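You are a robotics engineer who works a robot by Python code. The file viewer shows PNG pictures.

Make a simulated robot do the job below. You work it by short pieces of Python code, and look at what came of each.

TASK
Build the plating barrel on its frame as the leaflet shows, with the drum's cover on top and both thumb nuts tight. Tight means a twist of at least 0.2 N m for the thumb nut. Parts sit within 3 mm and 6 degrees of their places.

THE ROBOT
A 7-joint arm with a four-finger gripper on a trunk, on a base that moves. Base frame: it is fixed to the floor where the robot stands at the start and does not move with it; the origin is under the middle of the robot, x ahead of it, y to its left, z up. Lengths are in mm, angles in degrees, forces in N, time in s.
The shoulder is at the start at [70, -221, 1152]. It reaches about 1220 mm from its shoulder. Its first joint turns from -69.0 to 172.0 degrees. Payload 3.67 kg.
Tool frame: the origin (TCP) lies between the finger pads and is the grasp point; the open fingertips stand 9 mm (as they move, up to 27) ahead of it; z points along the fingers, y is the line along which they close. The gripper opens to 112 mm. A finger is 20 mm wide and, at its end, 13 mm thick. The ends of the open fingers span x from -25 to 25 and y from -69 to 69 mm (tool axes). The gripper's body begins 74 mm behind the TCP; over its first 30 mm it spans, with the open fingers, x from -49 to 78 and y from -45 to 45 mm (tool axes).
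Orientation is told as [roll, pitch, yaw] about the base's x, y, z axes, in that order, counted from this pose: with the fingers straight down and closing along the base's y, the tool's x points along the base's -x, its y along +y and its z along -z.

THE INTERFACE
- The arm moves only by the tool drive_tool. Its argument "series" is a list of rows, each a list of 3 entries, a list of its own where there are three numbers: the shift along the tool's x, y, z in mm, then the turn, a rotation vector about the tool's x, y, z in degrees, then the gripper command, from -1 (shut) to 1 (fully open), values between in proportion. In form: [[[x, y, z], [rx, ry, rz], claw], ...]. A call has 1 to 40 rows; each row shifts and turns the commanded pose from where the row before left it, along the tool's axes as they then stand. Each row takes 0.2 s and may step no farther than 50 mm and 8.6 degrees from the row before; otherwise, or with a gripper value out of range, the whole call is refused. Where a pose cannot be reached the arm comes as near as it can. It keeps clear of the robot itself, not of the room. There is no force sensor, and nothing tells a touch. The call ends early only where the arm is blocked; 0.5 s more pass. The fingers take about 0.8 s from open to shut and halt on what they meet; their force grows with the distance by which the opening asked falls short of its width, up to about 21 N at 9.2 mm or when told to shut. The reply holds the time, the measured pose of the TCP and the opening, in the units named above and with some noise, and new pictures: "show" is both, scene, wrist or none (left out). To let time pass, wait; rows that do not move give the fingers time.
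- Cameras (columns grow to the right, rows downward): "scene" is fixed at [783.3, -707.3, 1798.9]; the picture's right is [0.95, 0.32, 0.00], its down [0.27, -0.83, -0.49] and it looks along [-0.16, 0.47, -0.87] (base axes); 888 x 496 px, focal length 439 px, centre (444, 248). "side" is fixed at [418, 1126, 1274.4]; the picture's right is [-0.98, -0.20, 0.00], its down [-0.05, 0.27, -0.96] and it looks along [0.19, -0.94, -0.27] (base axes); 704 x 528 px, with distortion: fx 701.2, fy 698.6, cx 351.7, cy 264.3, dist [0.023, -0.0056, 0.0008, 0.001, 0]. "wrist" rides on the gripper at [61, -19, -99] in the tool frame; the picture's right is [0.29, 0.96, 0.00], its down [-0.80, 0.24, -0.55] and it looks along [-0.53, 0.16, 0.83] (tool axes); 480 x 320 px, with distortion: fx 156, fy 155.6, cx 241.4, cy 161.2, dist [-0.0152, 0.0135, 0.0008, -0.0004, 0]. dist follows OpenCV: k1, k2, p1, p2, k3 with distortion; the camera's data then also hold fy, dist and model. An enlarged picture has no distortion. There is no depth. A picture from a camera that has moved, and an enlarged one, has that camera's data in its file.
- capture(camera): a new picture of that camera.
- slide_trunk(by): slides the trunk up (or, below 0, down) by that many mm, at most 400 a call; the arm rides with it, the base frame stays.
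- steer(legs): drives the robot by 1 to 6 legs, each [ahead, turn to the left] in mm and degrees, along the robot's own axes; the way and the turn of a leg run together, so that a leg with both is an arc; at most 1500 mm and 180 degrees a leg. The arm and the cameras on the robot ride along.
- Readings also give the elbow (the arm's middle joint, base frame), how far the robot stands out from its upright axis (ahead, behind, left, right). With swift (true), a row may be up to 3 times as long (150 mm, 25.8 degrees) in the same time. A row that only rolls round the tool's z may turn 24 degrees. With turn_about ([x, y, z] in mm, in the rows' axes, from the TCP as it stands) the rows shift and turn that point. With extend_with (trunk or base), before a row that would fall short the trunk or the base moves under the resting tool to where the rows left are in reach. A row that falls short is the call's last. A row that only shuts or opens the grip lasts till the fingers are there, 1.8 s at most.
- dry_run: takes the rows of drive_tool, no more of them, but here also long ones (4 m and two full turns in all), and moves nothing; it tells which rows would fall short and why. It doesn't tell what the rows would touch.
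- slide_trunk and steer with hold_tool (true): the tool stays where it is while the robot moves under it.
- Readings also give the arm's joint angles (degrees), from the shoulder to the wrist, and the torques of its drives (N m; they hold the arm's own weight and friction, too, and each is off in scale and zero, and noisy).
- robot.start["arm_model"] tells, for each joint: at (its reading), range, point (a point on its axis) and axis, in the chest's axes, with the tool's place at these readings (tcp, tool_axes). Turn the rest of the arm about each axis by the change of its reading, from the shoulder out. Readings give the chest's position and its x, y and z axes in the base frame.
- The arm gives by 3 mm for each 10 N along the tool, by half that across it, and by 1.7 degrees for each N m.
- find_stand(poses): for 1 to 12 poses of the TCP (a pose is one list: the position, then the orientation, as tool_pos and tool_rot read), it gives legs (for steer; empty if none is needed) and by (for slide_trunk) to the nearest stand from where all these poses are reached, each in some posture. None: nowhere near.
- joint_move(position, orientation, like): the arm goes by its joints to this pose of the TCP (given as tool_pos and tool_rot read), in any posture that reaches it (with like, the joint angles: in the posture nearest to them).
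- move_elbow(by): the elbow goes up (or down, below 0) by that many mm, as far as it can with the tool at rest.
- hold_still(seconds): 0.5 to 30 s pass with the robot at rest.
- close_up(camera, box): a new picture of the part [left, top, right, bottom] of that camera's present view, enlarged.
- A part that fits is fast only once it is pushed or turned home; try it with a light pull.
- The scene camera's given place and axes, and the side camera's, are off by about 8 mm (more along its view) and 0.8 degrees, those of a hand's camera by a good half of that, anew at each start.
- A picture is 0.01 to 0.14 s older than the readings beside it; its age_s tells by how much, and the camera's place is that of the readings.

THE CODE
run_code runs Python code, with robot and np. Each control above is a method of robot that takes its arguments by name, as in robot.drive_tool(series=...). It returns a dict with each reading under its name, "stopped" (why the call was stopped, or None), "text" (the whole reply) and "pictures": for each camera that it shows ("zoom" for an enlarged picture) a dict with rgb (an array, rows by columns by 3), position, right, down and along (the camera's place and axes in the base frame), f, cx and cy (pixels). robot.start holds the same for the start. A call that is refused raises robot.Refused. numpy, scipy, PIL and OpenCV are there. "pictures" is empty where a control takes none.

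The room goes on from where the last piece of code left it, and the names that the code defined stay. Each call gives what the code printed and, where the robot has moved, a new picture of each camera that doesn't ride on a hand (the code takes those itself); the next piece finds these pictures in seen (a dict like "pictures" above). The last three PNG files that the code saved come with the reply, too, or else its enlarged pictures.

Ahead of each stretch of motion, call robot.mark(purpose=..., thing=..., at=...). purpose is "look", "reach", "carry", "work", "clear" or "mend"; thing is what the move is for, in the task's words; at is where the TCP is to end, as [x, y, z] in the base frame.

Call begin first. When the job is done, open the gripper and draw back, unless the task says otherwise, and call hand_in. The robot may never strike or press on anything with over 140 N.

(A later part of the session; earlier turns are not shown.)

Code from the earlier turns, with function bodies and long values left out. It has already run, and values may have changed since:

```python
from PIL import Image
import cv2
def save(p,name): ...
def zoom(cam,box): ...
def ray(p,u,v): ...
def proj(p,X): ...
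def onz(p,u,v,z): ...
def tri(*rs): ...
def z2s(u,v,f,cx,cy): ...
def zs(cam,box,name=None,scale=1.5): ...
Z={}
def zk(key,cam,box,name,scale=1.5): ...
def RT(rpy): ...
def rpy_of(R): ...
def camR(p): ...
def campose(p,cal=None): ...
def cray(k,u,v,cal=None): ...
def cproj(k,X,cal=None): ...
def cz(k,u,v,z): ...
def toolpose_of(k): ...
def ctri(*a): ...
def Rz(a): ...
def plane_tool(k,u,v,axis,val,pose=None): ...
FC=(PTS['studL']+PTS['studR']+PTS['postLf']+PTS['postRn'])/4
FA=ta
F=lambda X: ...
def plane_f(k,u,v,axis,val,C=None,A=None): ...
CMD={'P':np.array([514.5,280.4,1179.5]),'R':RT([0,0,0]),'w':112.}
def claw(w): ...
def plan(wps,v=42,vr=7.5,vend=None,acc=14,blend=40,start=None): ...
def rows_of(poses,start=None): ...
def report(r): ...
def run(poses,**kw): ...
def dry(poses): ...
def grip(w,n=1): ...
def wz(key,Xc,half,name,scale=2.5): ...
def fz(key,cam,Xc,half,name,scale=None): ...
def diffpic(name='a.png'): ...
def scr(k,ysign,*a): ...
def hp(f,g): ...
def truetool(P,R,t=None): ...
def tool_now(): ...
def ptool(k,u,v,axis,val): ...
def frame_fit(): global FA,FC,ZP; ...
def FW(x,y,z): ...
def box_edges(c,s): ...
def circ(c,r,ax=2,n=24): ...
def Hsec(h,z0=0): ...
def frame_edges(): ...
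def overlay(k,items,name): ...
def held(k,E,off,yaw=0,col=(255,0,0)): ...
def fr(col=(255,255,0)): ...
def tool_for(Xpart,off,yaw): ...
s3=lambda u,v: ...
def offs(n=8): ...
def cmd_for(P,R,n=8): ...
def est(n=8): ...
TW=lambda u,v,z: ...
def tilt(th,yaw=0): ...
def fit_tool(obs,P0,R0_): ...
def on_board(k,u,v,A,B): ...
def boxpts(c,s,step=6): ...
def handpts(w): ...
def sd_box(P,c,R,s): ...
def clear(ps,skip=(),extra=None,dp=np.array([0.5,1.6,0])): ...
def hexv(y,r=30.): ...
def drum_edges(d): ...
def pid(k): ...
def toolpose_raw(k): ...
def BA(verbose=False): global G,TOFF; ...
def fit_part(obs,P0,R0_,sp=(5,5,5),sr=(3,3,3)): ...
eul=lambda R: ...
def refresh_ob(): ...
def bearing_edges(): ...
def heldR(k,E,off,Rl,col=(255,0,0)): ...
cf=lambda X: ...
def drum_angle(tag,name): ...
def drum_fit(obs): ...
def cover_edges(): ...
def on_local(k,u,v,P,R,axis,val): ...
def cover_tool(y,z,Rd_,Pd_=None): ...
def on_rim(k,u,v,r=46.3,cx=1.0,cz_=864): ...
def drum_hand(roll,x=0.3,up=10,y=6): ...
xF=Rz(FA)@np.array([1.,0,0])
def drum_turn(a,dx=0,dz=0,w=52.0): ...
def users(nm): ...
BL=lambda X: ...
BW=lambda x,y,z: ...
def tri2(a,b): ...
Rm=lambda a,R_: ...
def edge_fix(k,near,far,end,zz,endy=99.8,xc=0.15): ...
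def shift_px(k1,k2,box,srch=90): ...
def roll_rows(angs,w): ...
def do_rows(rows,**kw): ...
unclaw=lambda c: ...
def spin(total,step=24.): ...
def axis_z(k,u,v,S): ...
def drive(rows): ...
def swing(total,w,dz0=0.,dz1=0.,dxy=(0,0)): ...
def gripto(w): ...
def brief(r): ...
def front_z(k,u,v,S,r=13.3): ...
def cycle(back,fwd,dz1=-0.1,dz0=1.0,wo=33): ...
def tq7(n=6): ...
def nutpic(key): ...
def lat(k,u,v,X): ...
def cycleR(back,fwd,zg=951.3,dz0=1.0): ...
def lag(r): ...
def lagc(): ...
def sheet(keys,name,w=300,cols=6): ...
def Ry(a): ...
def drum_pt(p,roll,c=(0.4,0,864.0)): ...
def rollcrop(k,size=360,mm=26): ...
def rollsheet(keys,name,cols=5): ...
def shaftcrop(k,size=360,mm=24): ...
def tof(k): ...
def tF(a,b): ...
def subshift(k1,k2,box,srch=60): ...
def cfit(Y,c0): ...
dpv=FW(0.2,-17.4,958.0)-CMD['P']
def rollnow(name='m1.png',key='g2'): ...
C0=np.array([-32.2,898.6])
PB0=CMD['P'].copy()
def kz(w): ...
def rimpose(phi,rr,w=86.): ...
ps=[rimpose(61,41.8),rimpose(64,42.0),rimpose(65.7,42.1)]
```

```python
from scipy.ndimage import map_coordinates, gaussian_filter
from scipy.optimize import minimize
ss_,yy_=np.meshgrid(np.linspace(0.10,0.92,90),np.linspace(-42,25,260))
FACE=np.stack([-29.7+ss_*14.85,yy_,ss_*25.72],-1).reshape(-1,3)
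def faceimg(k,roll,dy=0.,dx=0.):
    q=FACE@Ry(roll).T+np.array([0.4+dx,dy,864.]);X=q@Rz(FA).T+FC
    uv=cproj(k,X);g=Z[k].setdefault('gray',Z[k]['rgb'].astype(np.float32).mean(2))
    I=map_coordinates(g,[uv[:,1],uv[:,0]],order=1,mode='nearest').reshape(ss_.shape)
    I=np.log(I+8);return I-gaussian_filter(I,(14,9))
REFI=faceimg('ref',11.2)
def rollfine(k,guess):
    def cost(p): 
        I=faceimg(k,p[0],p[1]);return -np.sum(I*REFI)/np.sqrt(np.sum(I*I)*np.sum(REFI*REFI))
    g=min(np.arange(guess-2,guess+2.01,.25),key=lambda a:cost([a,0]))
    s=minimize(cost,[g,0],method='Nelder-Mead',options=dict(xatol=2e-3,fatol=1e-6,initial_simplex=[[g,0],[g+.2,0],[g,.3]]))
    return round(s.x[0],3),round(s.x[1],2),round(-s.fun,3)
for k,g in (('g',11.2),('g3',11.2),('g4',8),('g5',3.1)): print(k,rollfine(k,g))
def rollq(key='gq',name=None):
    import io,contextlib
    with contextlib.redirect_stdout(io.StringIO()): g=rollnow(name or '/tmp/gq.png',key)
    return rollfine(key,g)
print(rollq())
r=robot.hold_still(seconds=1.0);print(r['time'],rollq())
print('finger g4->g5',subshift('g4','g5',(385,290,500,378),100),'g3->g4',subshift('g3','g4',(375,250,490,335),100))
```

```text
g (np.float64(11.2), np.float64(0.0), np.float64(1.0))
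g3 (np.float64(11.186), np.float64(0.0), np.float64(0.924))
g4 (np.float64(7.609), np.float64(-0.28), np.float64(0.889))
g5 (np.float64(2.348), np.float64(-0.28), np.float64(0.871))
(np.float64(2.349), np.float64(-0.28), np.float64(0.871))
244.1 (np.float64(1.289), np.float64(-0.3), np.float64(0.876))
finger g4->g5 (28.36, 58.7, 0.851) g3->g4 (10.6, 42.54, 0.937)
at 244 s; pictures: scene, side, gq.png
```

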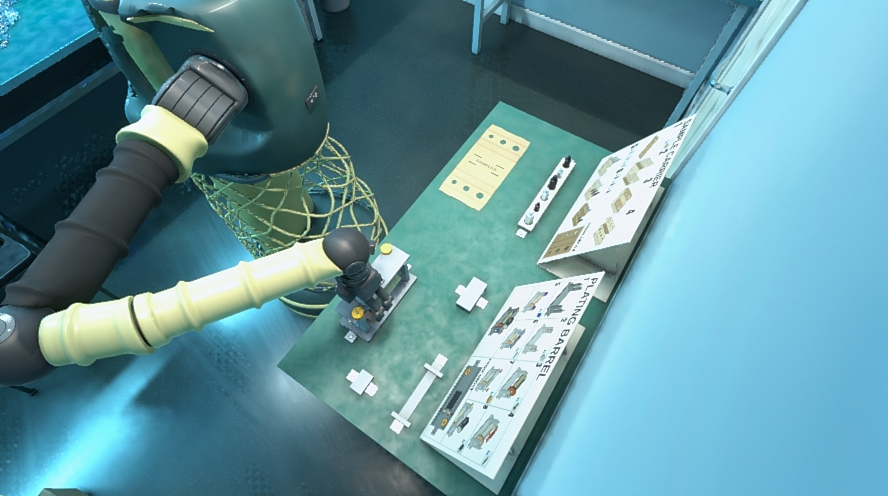

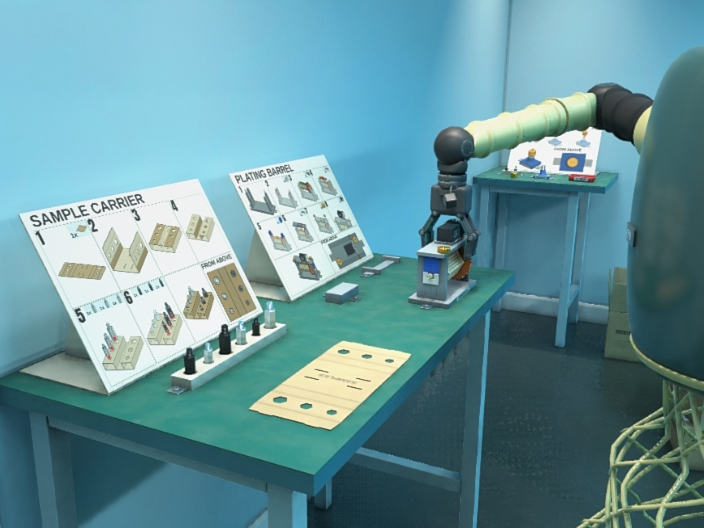

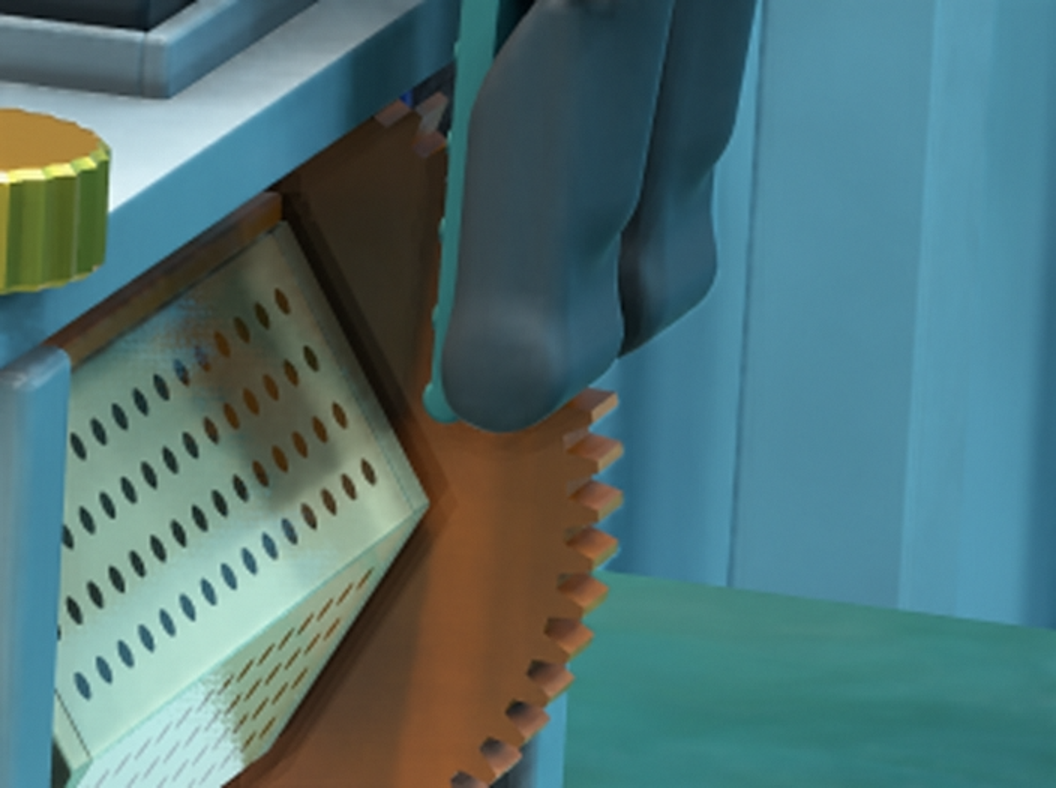

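```python
Z['g6']=Z['gq']
for i in range(4):
    r=robot.hold_still(seconds=1.0);print(r['time'],rollq(),r['opening'],'finger',subshift('g5','gq',(415,350,520,435),20))
```

```text
245.1 (np.float64(0.475), np.float64(-0.28), np.float64(0.88)) 86.3 finger (0.24, 0.03, 0.988)
246.1 (np.float64(0.033), np.float64(-0.26), np.float64(0.884)) 86.3 finger (0.26, -0.07, 0.987)
247.2 (np.float64(-0.134), np.float64(-0.24), np.float64(0.887)) 86.3 finger (0.38, -0.13, 0.983)
248.2 (np.float64(-0.218), np.float64(-0.23), np.float64(0.886)) 86.3 finger (0.38, -0.2, 0.982)
at 248 s; pictures: scene, side, gq.png
```

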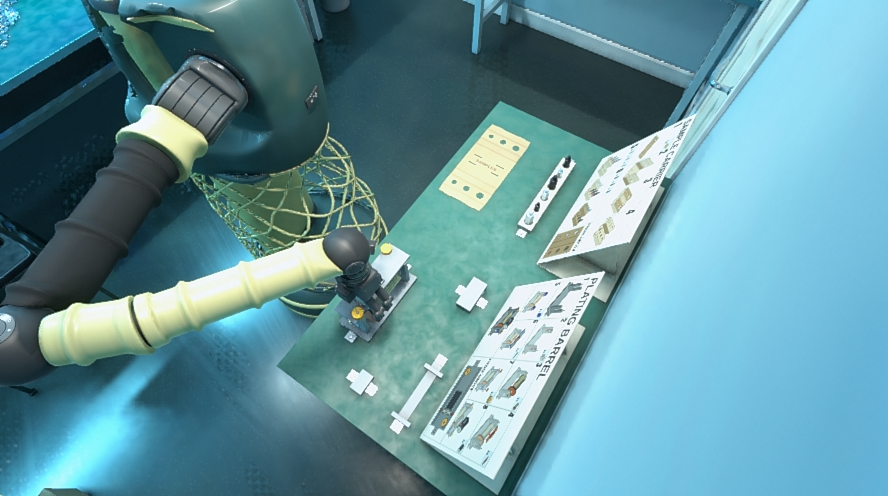

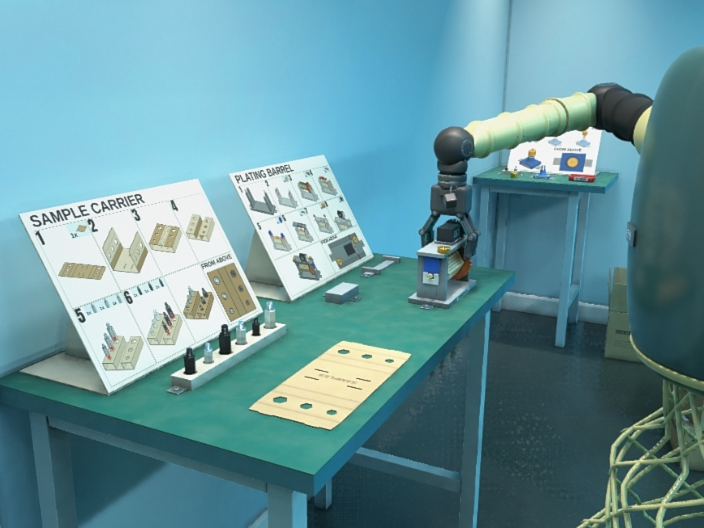

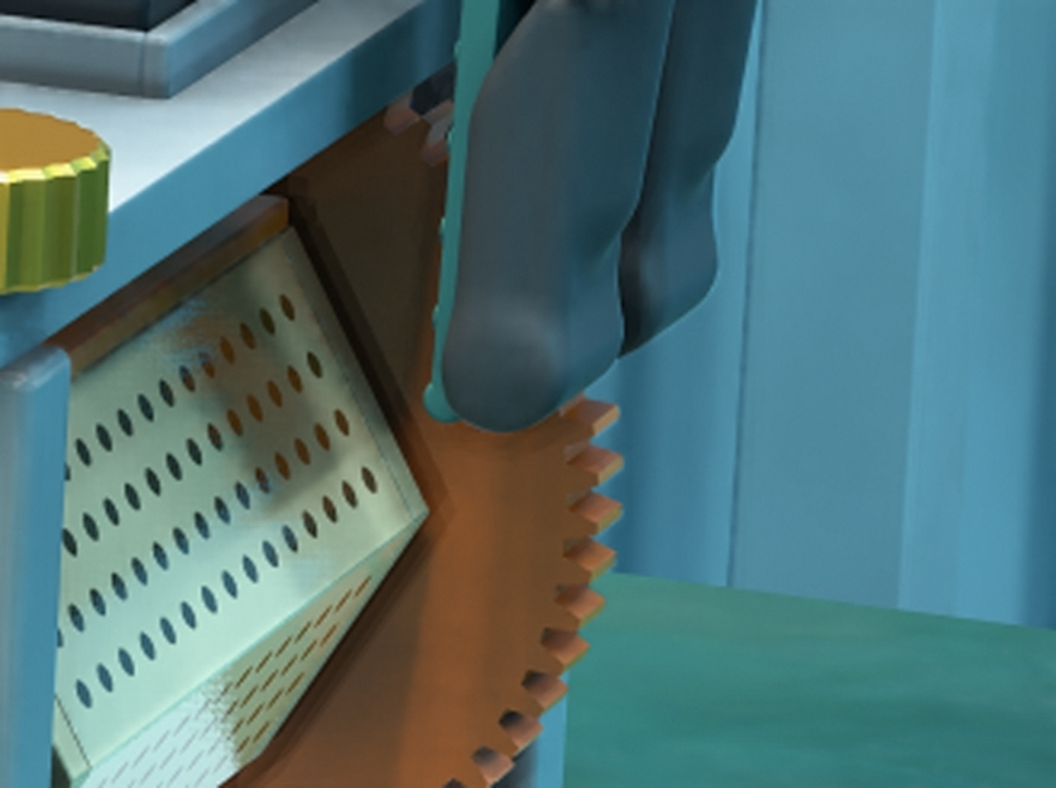

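```python
robot.mark(purpose='clear',thing='drum',at=CMD['P'].tolist())
r=gripto(100);print(r['time'],rollq(),r['opening'])
for s in (1.5,2.5):
    r=robot.hold_still(seconds=s);print(r['time'],rollq())
```

```text
248.9 (np.float64(-12.641), np.float64(-2.06), np.float64(0.861)) 99.5
250.6 (np.float64(-12.843), np.float64(-2.11), np.float64(0.857))
253.1 (np.float64(-12.842), np.float64(-2.11), np.float64(0.857))
at 253 s; pictures: scene, side, gq.png
```

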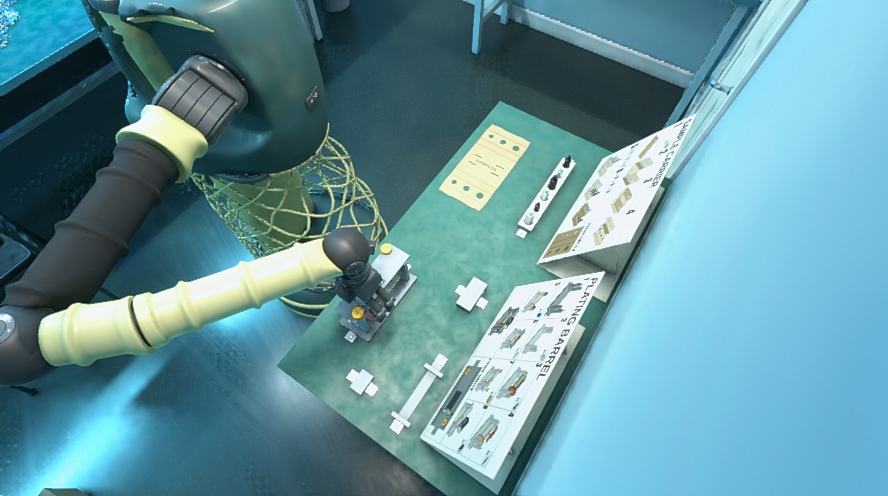

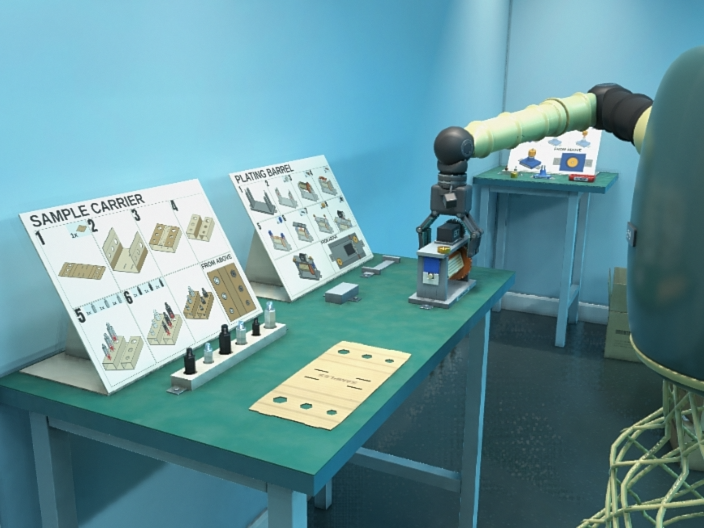

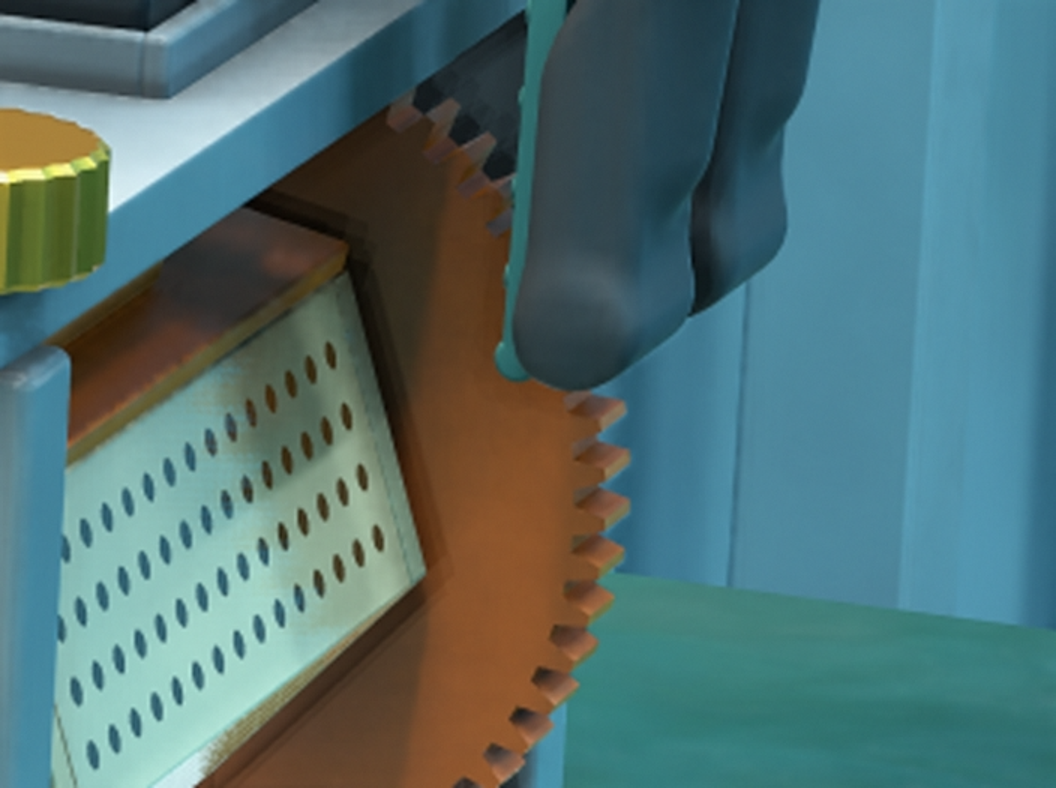

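```python
Z['g7']=Z['gq']
def mkface(which,y0,y1,s0=.08,s1=.92):
    s,y=np.meshgrid(np.linspace(s0,s1,80),np.linspace(y0,y1,int((y1-y0)*3.5)))
    sg=1 if which=='up' else -1
    return np.stack([-29.7+s*14.85,y,sg*s*25.72],-1)
def fimg(k,FA_,p):
    q=FA_.reshape(-1,3)@Ry(p[0]).T+np.array([0.4+p[2],p[1],864.]);X=q@Rz(FA).T+FC
    uv=cproj(k,X);g=Z[k].setdefault('gray',Z[k]['rgb'].astype(np.float32).mean(2))
    I=map_coordinates(g,[uv[:,1],uv[:,0]],order=1,mode='nearest').reshape(FA_.shape[:2])
    I=np.log(I+8);return I-gaussian_filter(I,(12,8))
def fit3(k,guess,faces,ref='m6',free=(0,2),span=3):
    Rf=[fimg(ref,f,[11.2,0,0]) for f in faces]
    def cost(x):
        p=np.zeros(3);p[list(free)]=x;c=0
        for f,R_ in zip(faces,Rf):
            I=fimg(k,f,p);c-=np.sum(I*R_)/np.sqrt(np.sum(I*I)*np.sum(R_*R_))
        return c/len(faces)
    best=min(((a,dx) for a in np.arange(guess-span,guess+span+.01,.5) for dx in (-1.2,-.8,-.4,0,.4)),key=lambda t:cost([[t[0],0,t[1]][i] for i in free]))
    x0=np.array([[best[0],0,best[1]][i] for i in free],float)
    s=minimize(cost,x0,method='Nelder-Mead',options=dict(xatol=3e-3,fatol=1e-6,initial_simplex=np.vstack([x0,x0+.2*np.eye(len(x0))])))
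    return np.round(s.x,2),round(-s.fun,2)
up=mkface('up',-42,20)
for k,g in (('g',11),('g4',8),('g5',2.5),('g6',1),('g7',-12),('b6',8.4),('b9',8.8),('b14',11),('a28',12),('a15',12),('a2',10),('g32_sd',10),('g31_sd',1),('g30_sd',0),('g29_sd',8),('g28_sd',8.6),('g27_sd',8.6)):
    print(k,fit3(k,g,[up]),fit3(k,g,[up],free=(0,1,2)))
print('rear finger g5->g6',subshift('g5','g6',(640,200,730,360),15))
ims=[cv2.resize(Z[k]['rgb'],(600,450),interpolation=cv2.INTER_AREA) for k in ('a31','a32','a33','a35','a36','a37')]
Image.fromarray(np.vstack([np.hstack(ims[:3]),np.hstack(ims[3:])])).save('m1.png')
fz('s7','side',FW(0,95,864),14,'m2.png',1.5)
```

```text
g (array([11.21, -0.02]), np.float64(0.99)) (array([11.2 , -0.01, -0.02]), np.float64(0.99))
g4 (array([ 7.79, -0.15]), np.float64(0.89)) (array([ 7.66, -0.23, -0.04]), np.float64(0.89))
g5 (array([ 2.51, -0.15]), np.float64(0.88)) (array([ 2.47, -0.07, -0.12]), np.float64(0.88))
g6 (array([ 1.47, -0.16]), np.float64(0.89)) (array([ 1.39, -0.14, -0.09]), np.float64(0.89))
g7 (array([-11.79,  -0.84]), np.float64(0.95)) (array([-11.62,   0.37,  -0.98]), np.float64(0.96))
b6 (array([ 8.55, -0.01]), np.float64(0.97)) (array([ 8.45, -0.18,  0.08]), np.float64(0.97))
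b9 (array([9.2, 0. ]), np.float64(0.97)) (array([ 9.12, -0.15,  0.08]), np.float64(0.97))
b14 (array([11.14,  0.08]), np.float64(0.98)) (array([11.18,  0.08,  0.04]), np.float64(0.98))
a28 (array([12.44, -0.16]), np.float64(0.97)) (array([12.4 , -0.05, -0.13]), np.float64(0.97))
a15 (array([12.54, -0.14]), np.float64(0.97)) (array([12.38, -0.25, -0.  ]), np.float64(0.97))
a2 (array([10.13,  0.35]), np.float64(0.97)) (array([10.33,  0.35,  0.17]), np.float64(0.97))
g32_sd (array([10.12,  0.39]), np.float64(0.97)) (array([10.31,  0.32,  0.23]), np.float64(0.97))
g31_sd (array([0.99, 0.14]), np.float64(0.97)) (array([ 1.42,  0.82, -0.23]), np.float64(0.98))
g30_sd (array([ 0.34, -0.84]), np.float64(0.96)) (array([ 0.93,  1.14, -1.35]), np.float64(0.98))
g29_sd (array([7.8 , 0.45]), np.float64(0.91)) (array([ 8.87,  1.88, -0.5 ]), np.float64(0.97))
g28_sd (array([8.46, 0.51]), np.float64(0.94)) (array([ 9.17,  1.26, -0.13]), np.float64(0.97))
g27_sd (array([8.49, 0.47]), np.float64(0.94)) (array([ 9.19,  1.24, -0.16]), np.float64(0.97))
rear finger g5->g6 (0.23, 0.11, 0.998)
s7 16637.1 -1304.6 103.75 (1056, 788)
at 253 s; pictures: m1.png, m2.png
```

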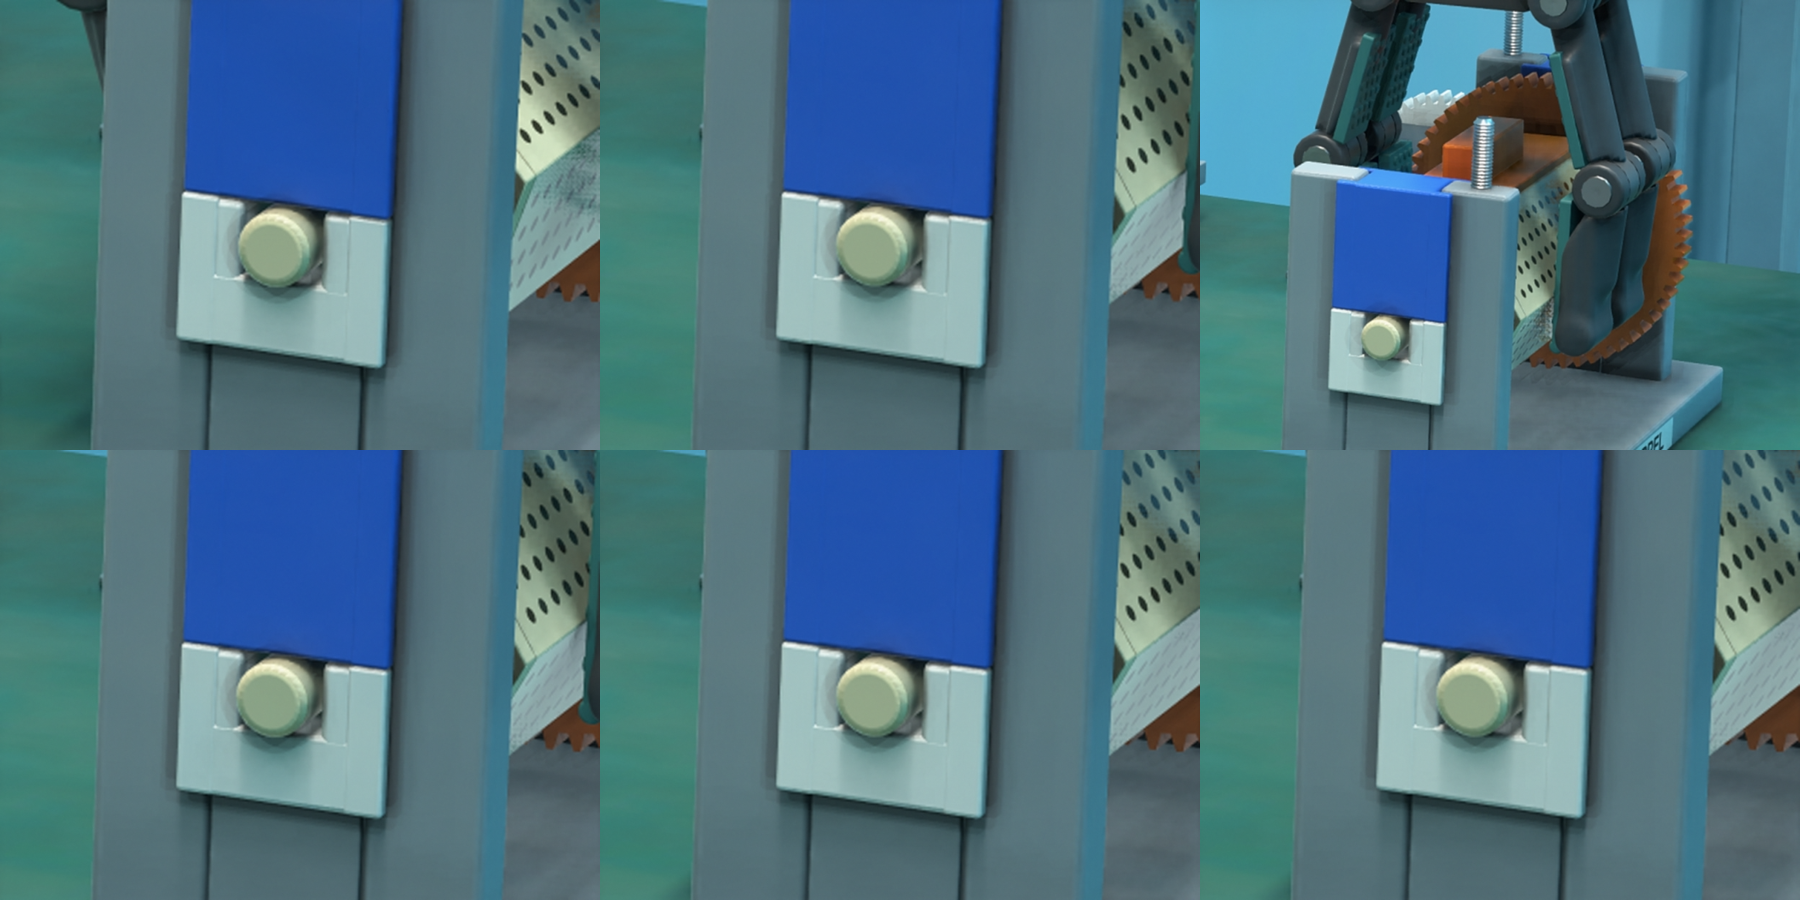

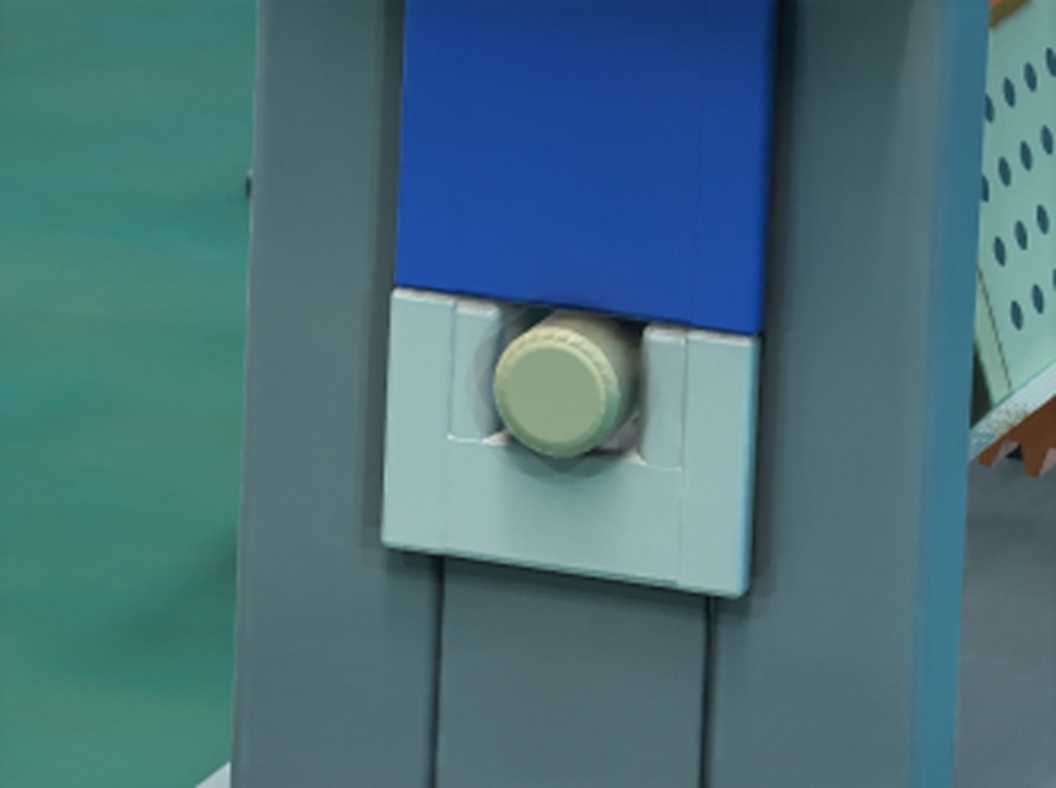

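```python
C1=np.array([46.8,898.6])
def farpose(phi,rr,w=86.):
    c=np.array([-0.55+rr*np.sin(np.radians(phi)),864+rr*np.cos(np.radians(phi))])-C1+np.array([-(w-78)/2,kz(w)-kz(78)])
    return (PB0+xF*c[0]+np.array([0,0,c[1]]),CMD['R'],w)
def cyl_clear(ps,dp):
    out=[]
    for p,R_,w in ps:
        X=(p+dp+handpts(w)@R_.T-FC)@Rz(FA)
        def d(c,rr,y0,y1):
            a=np.hypot(X[:,0]-c[0],X[:,2]-c[1])-rr;b=np.maximum(y0-X[:,1],X[:,1]-y1)
            return np.where((a>0)&(b>0),np.hypot(a,b),np.maximum(a,b))
        g=d((-0.55,864),42.3,-57.3,-49)
        out.append((round(d((0,934),28.3,-57,-49).min(),1),round(g[X[:,0]<0].min(),1),round(g[X[:,0]>0].min(),1)))
    return out
dpv2=dpv+xF*0.7
print('before',cyl_clear([rimpose(54.5,41.7),rimpose(58,41.6),rimpose(65.7,42.1)],dpv2))
A=farpose(55,45.0)
ap=[(CMD['P']*.55+A[0]*.45,CMD['R'],96.),(A[0]+[0,0,1.0],CMD['R'],86.),A]
ar=[farpose(55.3,43.0),farpose(56,41.8),farpose(59,41.7),farpose(62,41.8),farpose(64.3,41.9)]
print([F(p[0]) for p in ap+ar]);print(cyl_clear(ap+ar,dpv2));print('late fingers',cyl_clear([(A[0]+[0,0,1],A[1],96.)],dpv2),'early',cyl_clear([(ap[0][0],A[1],86.)],dpv2))
clear(ap+ar,dp=dpv2,skip=('gearF','pinion','pinion2'))
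```

```text
before [(np.float64(3.3), np.float64(-0.2), np.float64(17.1)), (np.float64(3.1), np.float64(-0.5), np.float64(14.9)), (np.float64(3.6), np.float64(-0.3), np.float64(10.2))]
[array([ -1.02, -38.25, 905.71]), array([ -8.01, -38.25, 911.37]), array([ -8.01, -38.25, 910.37]), array([ -9.52, -38.25, 909.04]), array([-10.22, -38.25, 907.94]), array([ -9.13, -38.25, 906.04]), array([ -7.97, -38.25, 904.19]), array([ -7.12, -38.25, 902.73])]
[(np.float64(12.8), np.float64(12.5), np.float64(12.6)), (np.float64(6.8), np.float64(15.4), np.float64(3.9)), (np.float64(6.2), np.float64(14.9), np.float64(3.3)), (np.float64(4.2), np.float64(15.6), np.float64(1.3)), (np.float64(3.0), np.float64(15.7), np.float64(0.0)), (np.float64(2.9), np.float64(13.9), np.float64(-0.2)), (np.float64(2.9), np.float64(12.1), np.float64(-0.2)), (np.float64(3.0), np.float64(10.7), np.float64(-0.2))]
late fingers [(np.float64(10.4), np.float64(21.4), np.float64(9.9))] early [(np.float64(9.8), np.float64(6.5), np.float64(6.6))]
clear {'postsR': (7.3, 4), 'studR': (15.7, 4), 'drumF': (3.2, 4), 'coverF': (17.9, 4), 'handleF': (27.2, 4), 'motor': (6.8, 7), 'bridgeF': (3.6, 4), 'rimF': (12.2, 4), 'nutR': (3.1, 6)}
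at 253 s; pictures: none, as the robot has not moved
```

```python
def rq(guess,key='gq'):
    import io,contextlib
    with contextlib.redirect_stdout(io.StringIO()): fz(key,'side',FW(-38,-50,875),16,'/tmp/gq.png',1.5)
    return fit3(key,guess,[mkface('up',-38,20)],span=3)
robot.mark(purpose='mend',thing='drum',at=ar[-1][0].tolist())
r=run(ap+ar)
print(r['time'],rq(-4.5))
fz('m24','side',FW(0,-15,925),36,'m2.png',1.8);print('motor',subshift('m22','m24',(730,330,830,480),20),'pinion',subshift('m22','m24',(640,140,820,200),20))
fz('m25','scene',FW(30,-53,890),22,'m3.png',1.5)
```

```text
t 255.0 stopped None | cmd [ 489.05 -408.03  902.73] [  -0.15    0.   -105.3 ] 86.0
  read [490.0, -409.2, 901.2] [0.2, 0.0, -105.2] open 86.7 | by cam [ 490.68 -407.52  902.93] [   0.2     0.13 -105.16]
  q [139.7, 83.6, 34.0, 133.9, 88.9, 81.8, -26.9] tq [17.65, -23.59, 15.97, 1.75, 0.84, 0.45, 0.1] elbow [141.1, -737.0, 1192.5] chest [-0.2, -0.5, 1151.9]
255.0 (array([-3.3 , -1.41]), np.float64(0.93))
m24 12235.32 -1045.04 950.4399999999999 (1267, 945)
motor (0.06, 0.03, 0.965) pinion (-0.21, -0.37, 0.99)
m25 10530.45 2442.25 -1127.75 (1332, 744)
at 260 s; pictures: scene, side, gq.png, m2.png, m3.png
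```

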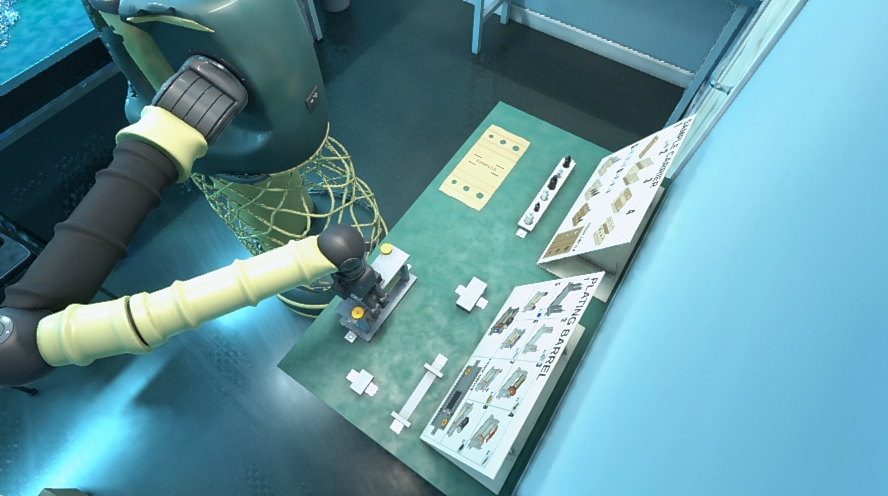

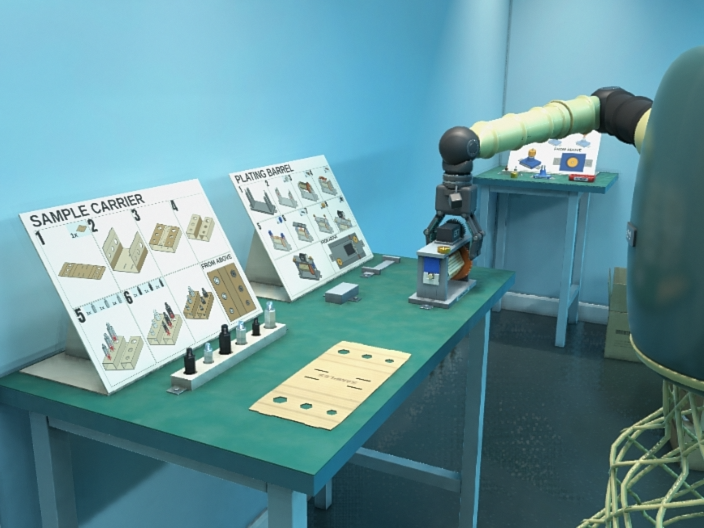

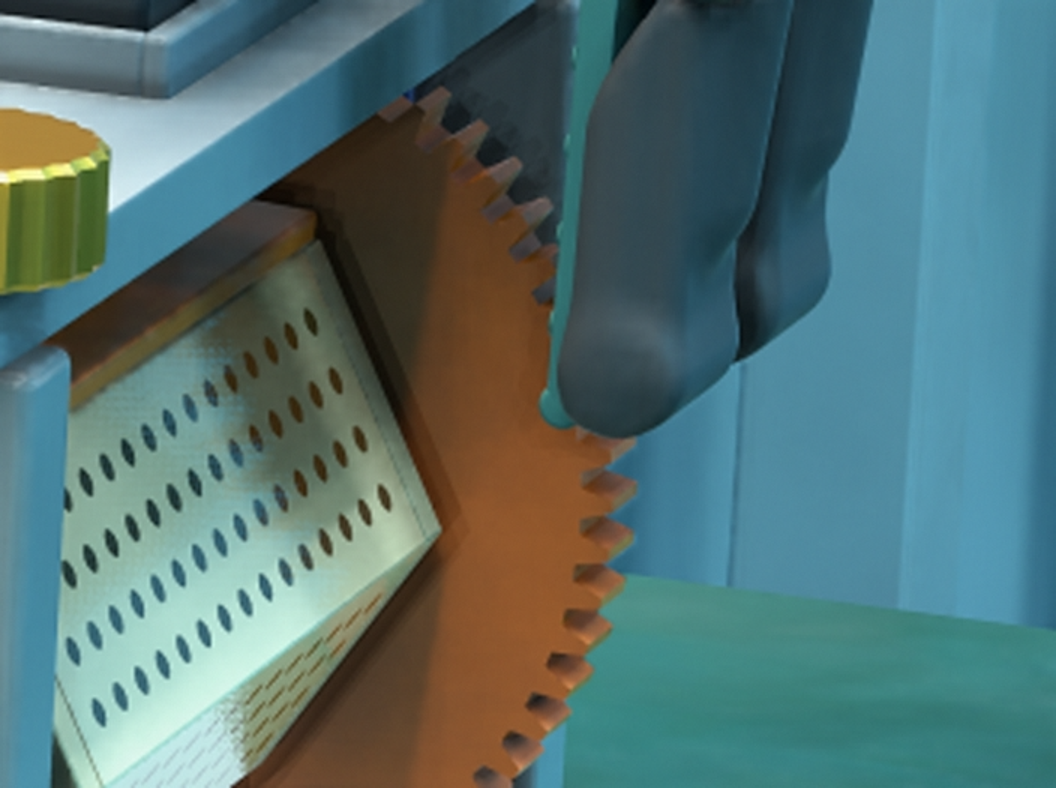

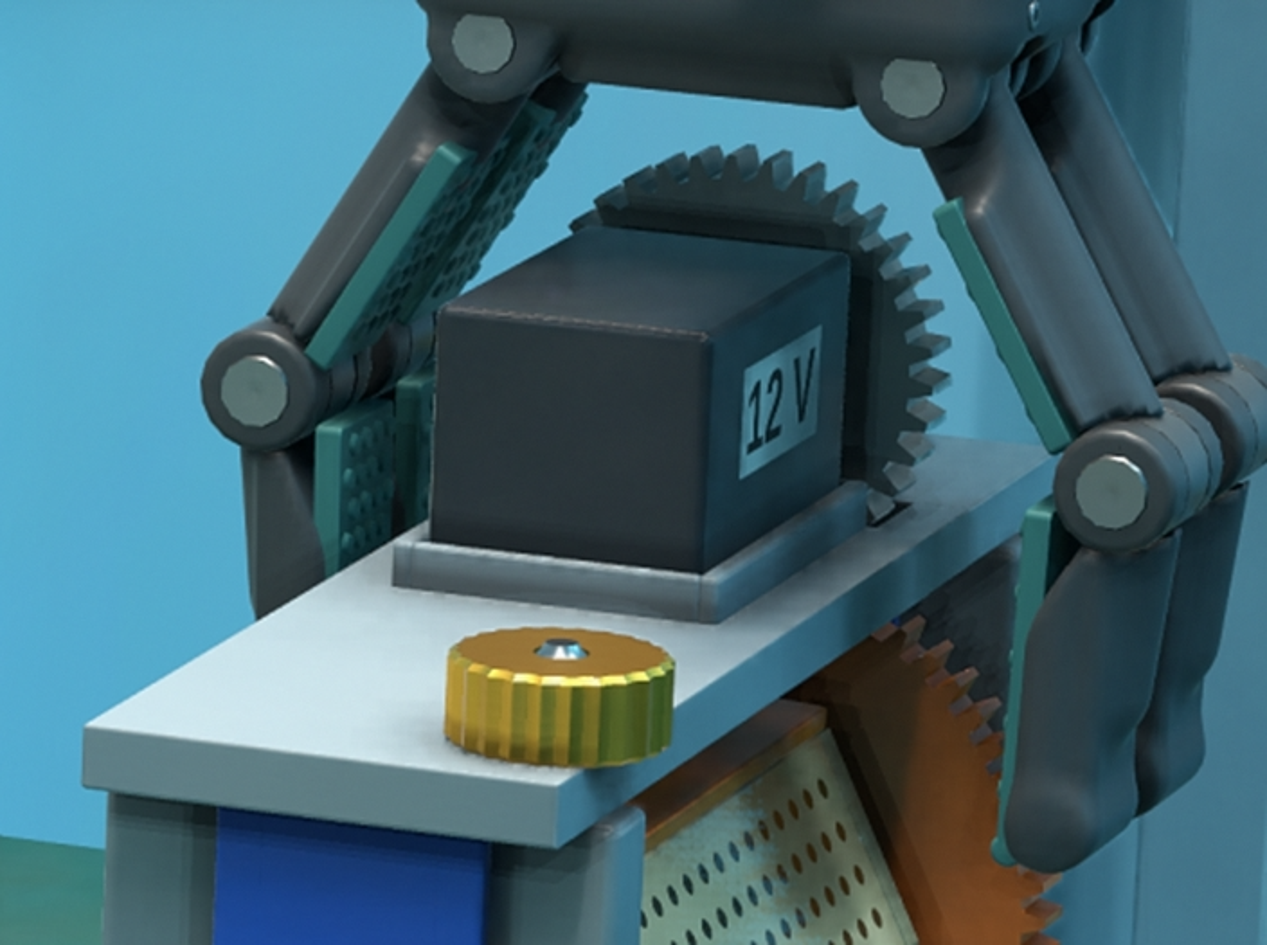

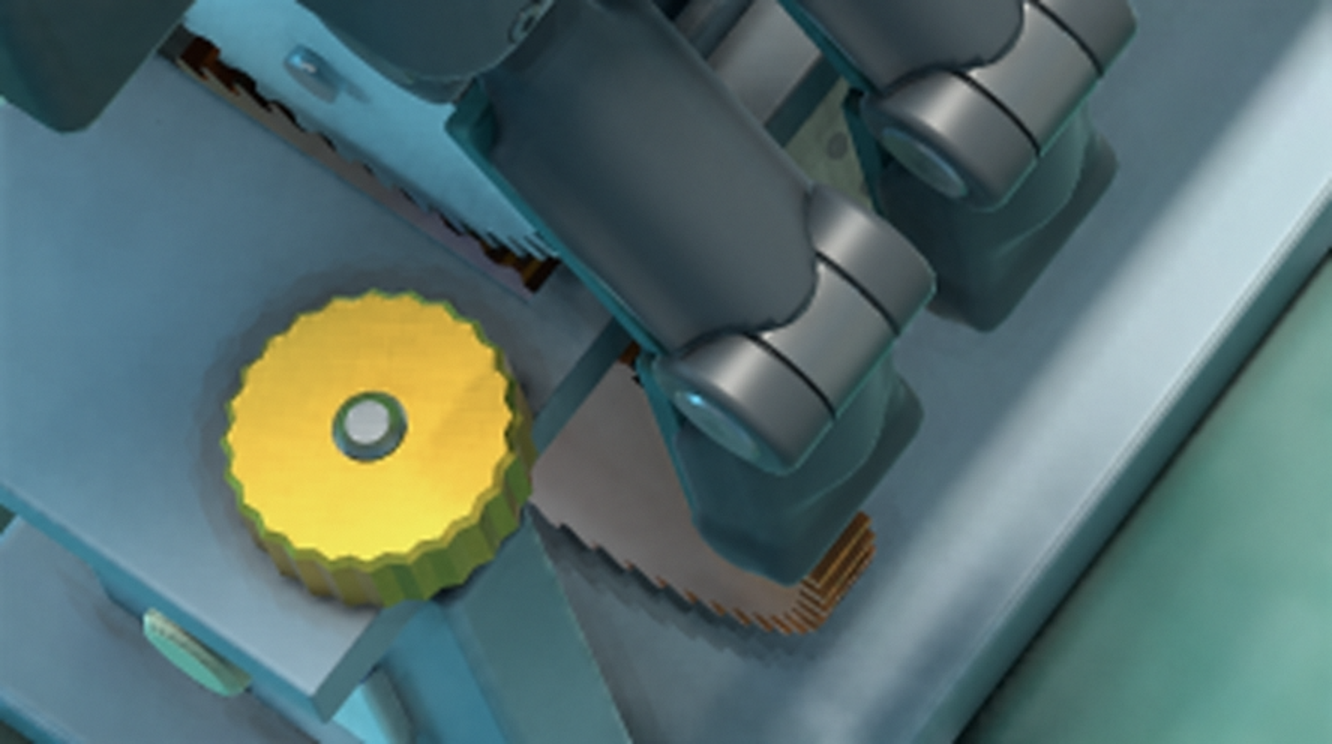

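```python
import io,contextlib
def snap(key):
    with contextlib.redirect_stdout(io.StringIO()): fz(key,'side',FW(-38,-50,875),16,'/tmp/gq.png',1.5)
Z['h0']=Z['gq'];snap('h1')
with contextlib.redirect_stdout(io.StringIO()): fz('s8','side',FW(0,95,864),14,'m2.png',1.5)
UP=[mkface('up',-38,20)]
print(fit3('h0',-3.3,UP,span=1,free=(0,1,2)),fit3('h1',-2.5,UP,span=2,free=(0,1,2)))
print('left shaft end vs last rest',subshift('s7','s8',(495,345,620,455),25),'bearing',subshift('s7','s8',(375,470,760,610),15))
```

```text
(array([-2.99,  0.62, -1.67]), np.float64(0.94)) (array([-3.05,  0.63, -1.67]), np.float64(0.94))
left shaft end vs last rest (6.08, 1.5, 0.985) bearing (6.32, 0.85, 0.994)
at 260 s; pictures: gq.png, m2.png
```

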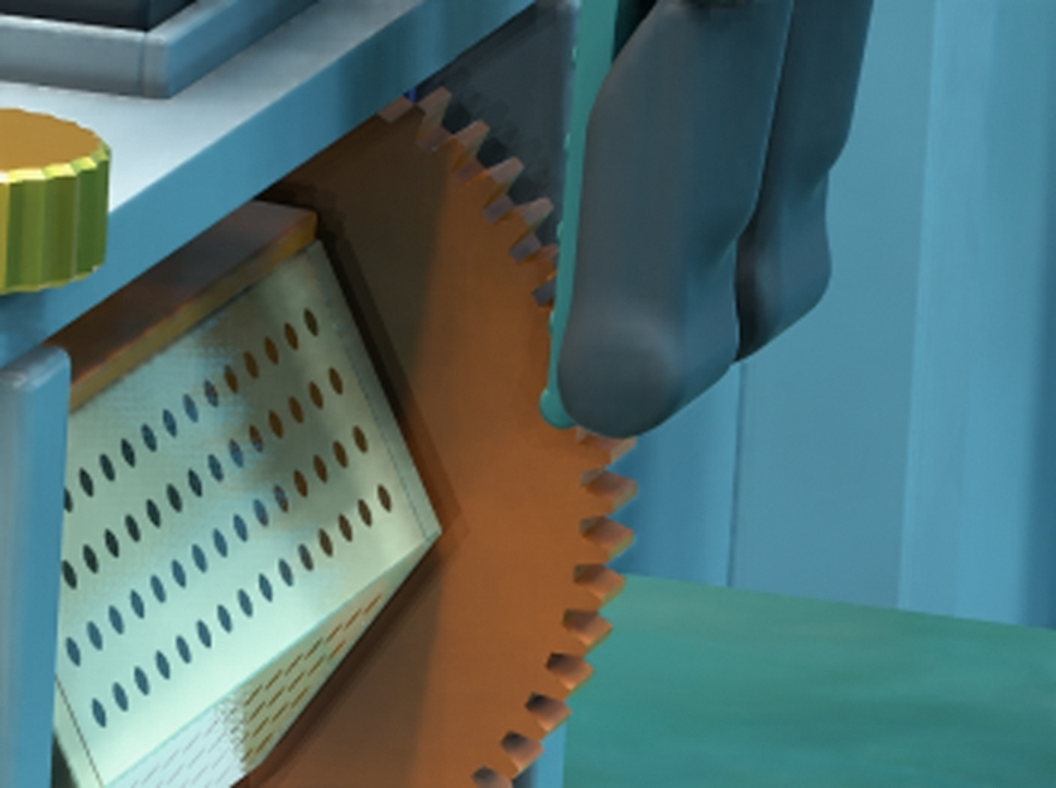

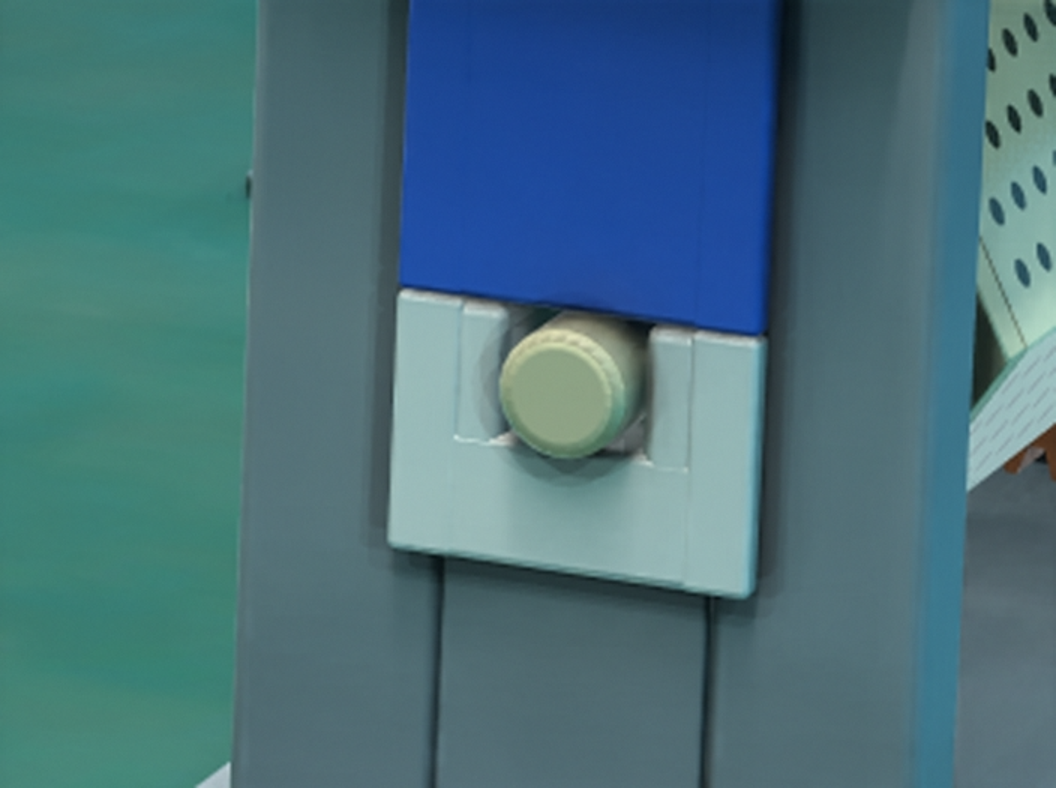

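```python
ps=[farpose(64.3,42.3),farpose(64.3,42.8),farpose(64.3,43.6),farpose(64.3,46.0)]
robot.mark(purpose='clear',thing='drum',at=ps[-1][0].tolist())
r=robot.drive_tool(series=rows_of(ps));CMD['P'],CMD['R'],CMD['w']=ps[-1]
ts=[r['time']];snap('h2')
with contextlib.redirect_stdout(io.StringIO()): fz('s9','side',FW(0,95,864),14,'m2.png',1.5)
for i,s in enumerate((1.0,2.0,4.0)):
    r=robot.hold_still(seconds=s);ts.append(r['time']);snap('h%d'%(i+3))
g=-3
for i,t in enumerate(ts):
    x=fit3('h%d'%(i+2),g-1.5,UP,span=4,free=(0,1,2));print(t,x);g=x[0][0]
print('left shaft end vs -11.6 rest',subshift('s7','s9',(495,345,620,455),25),'bearing',subshift('s7','s9',(375,470,760,610),15))
```

```text
261.6 (array([-2.7 ,  0.69, -1.61]), np.float64(0.93))
263.3 (array([-6.47,  0.53, -1.62]), np.float64(0.94))
265.3 (array([-8.95,  0.67, -1.71]), np.float64(0.96))
269.3 (array([-10.33,   0.78,  -1.77]), np.float64(0.96))
left shaft end vs -11.6 rest (5.98, 1.71, 0.985) bearing (6.35, 0.76, 0.994)
at 269 s; pictures: scene, side, m2.png, gq.png
```

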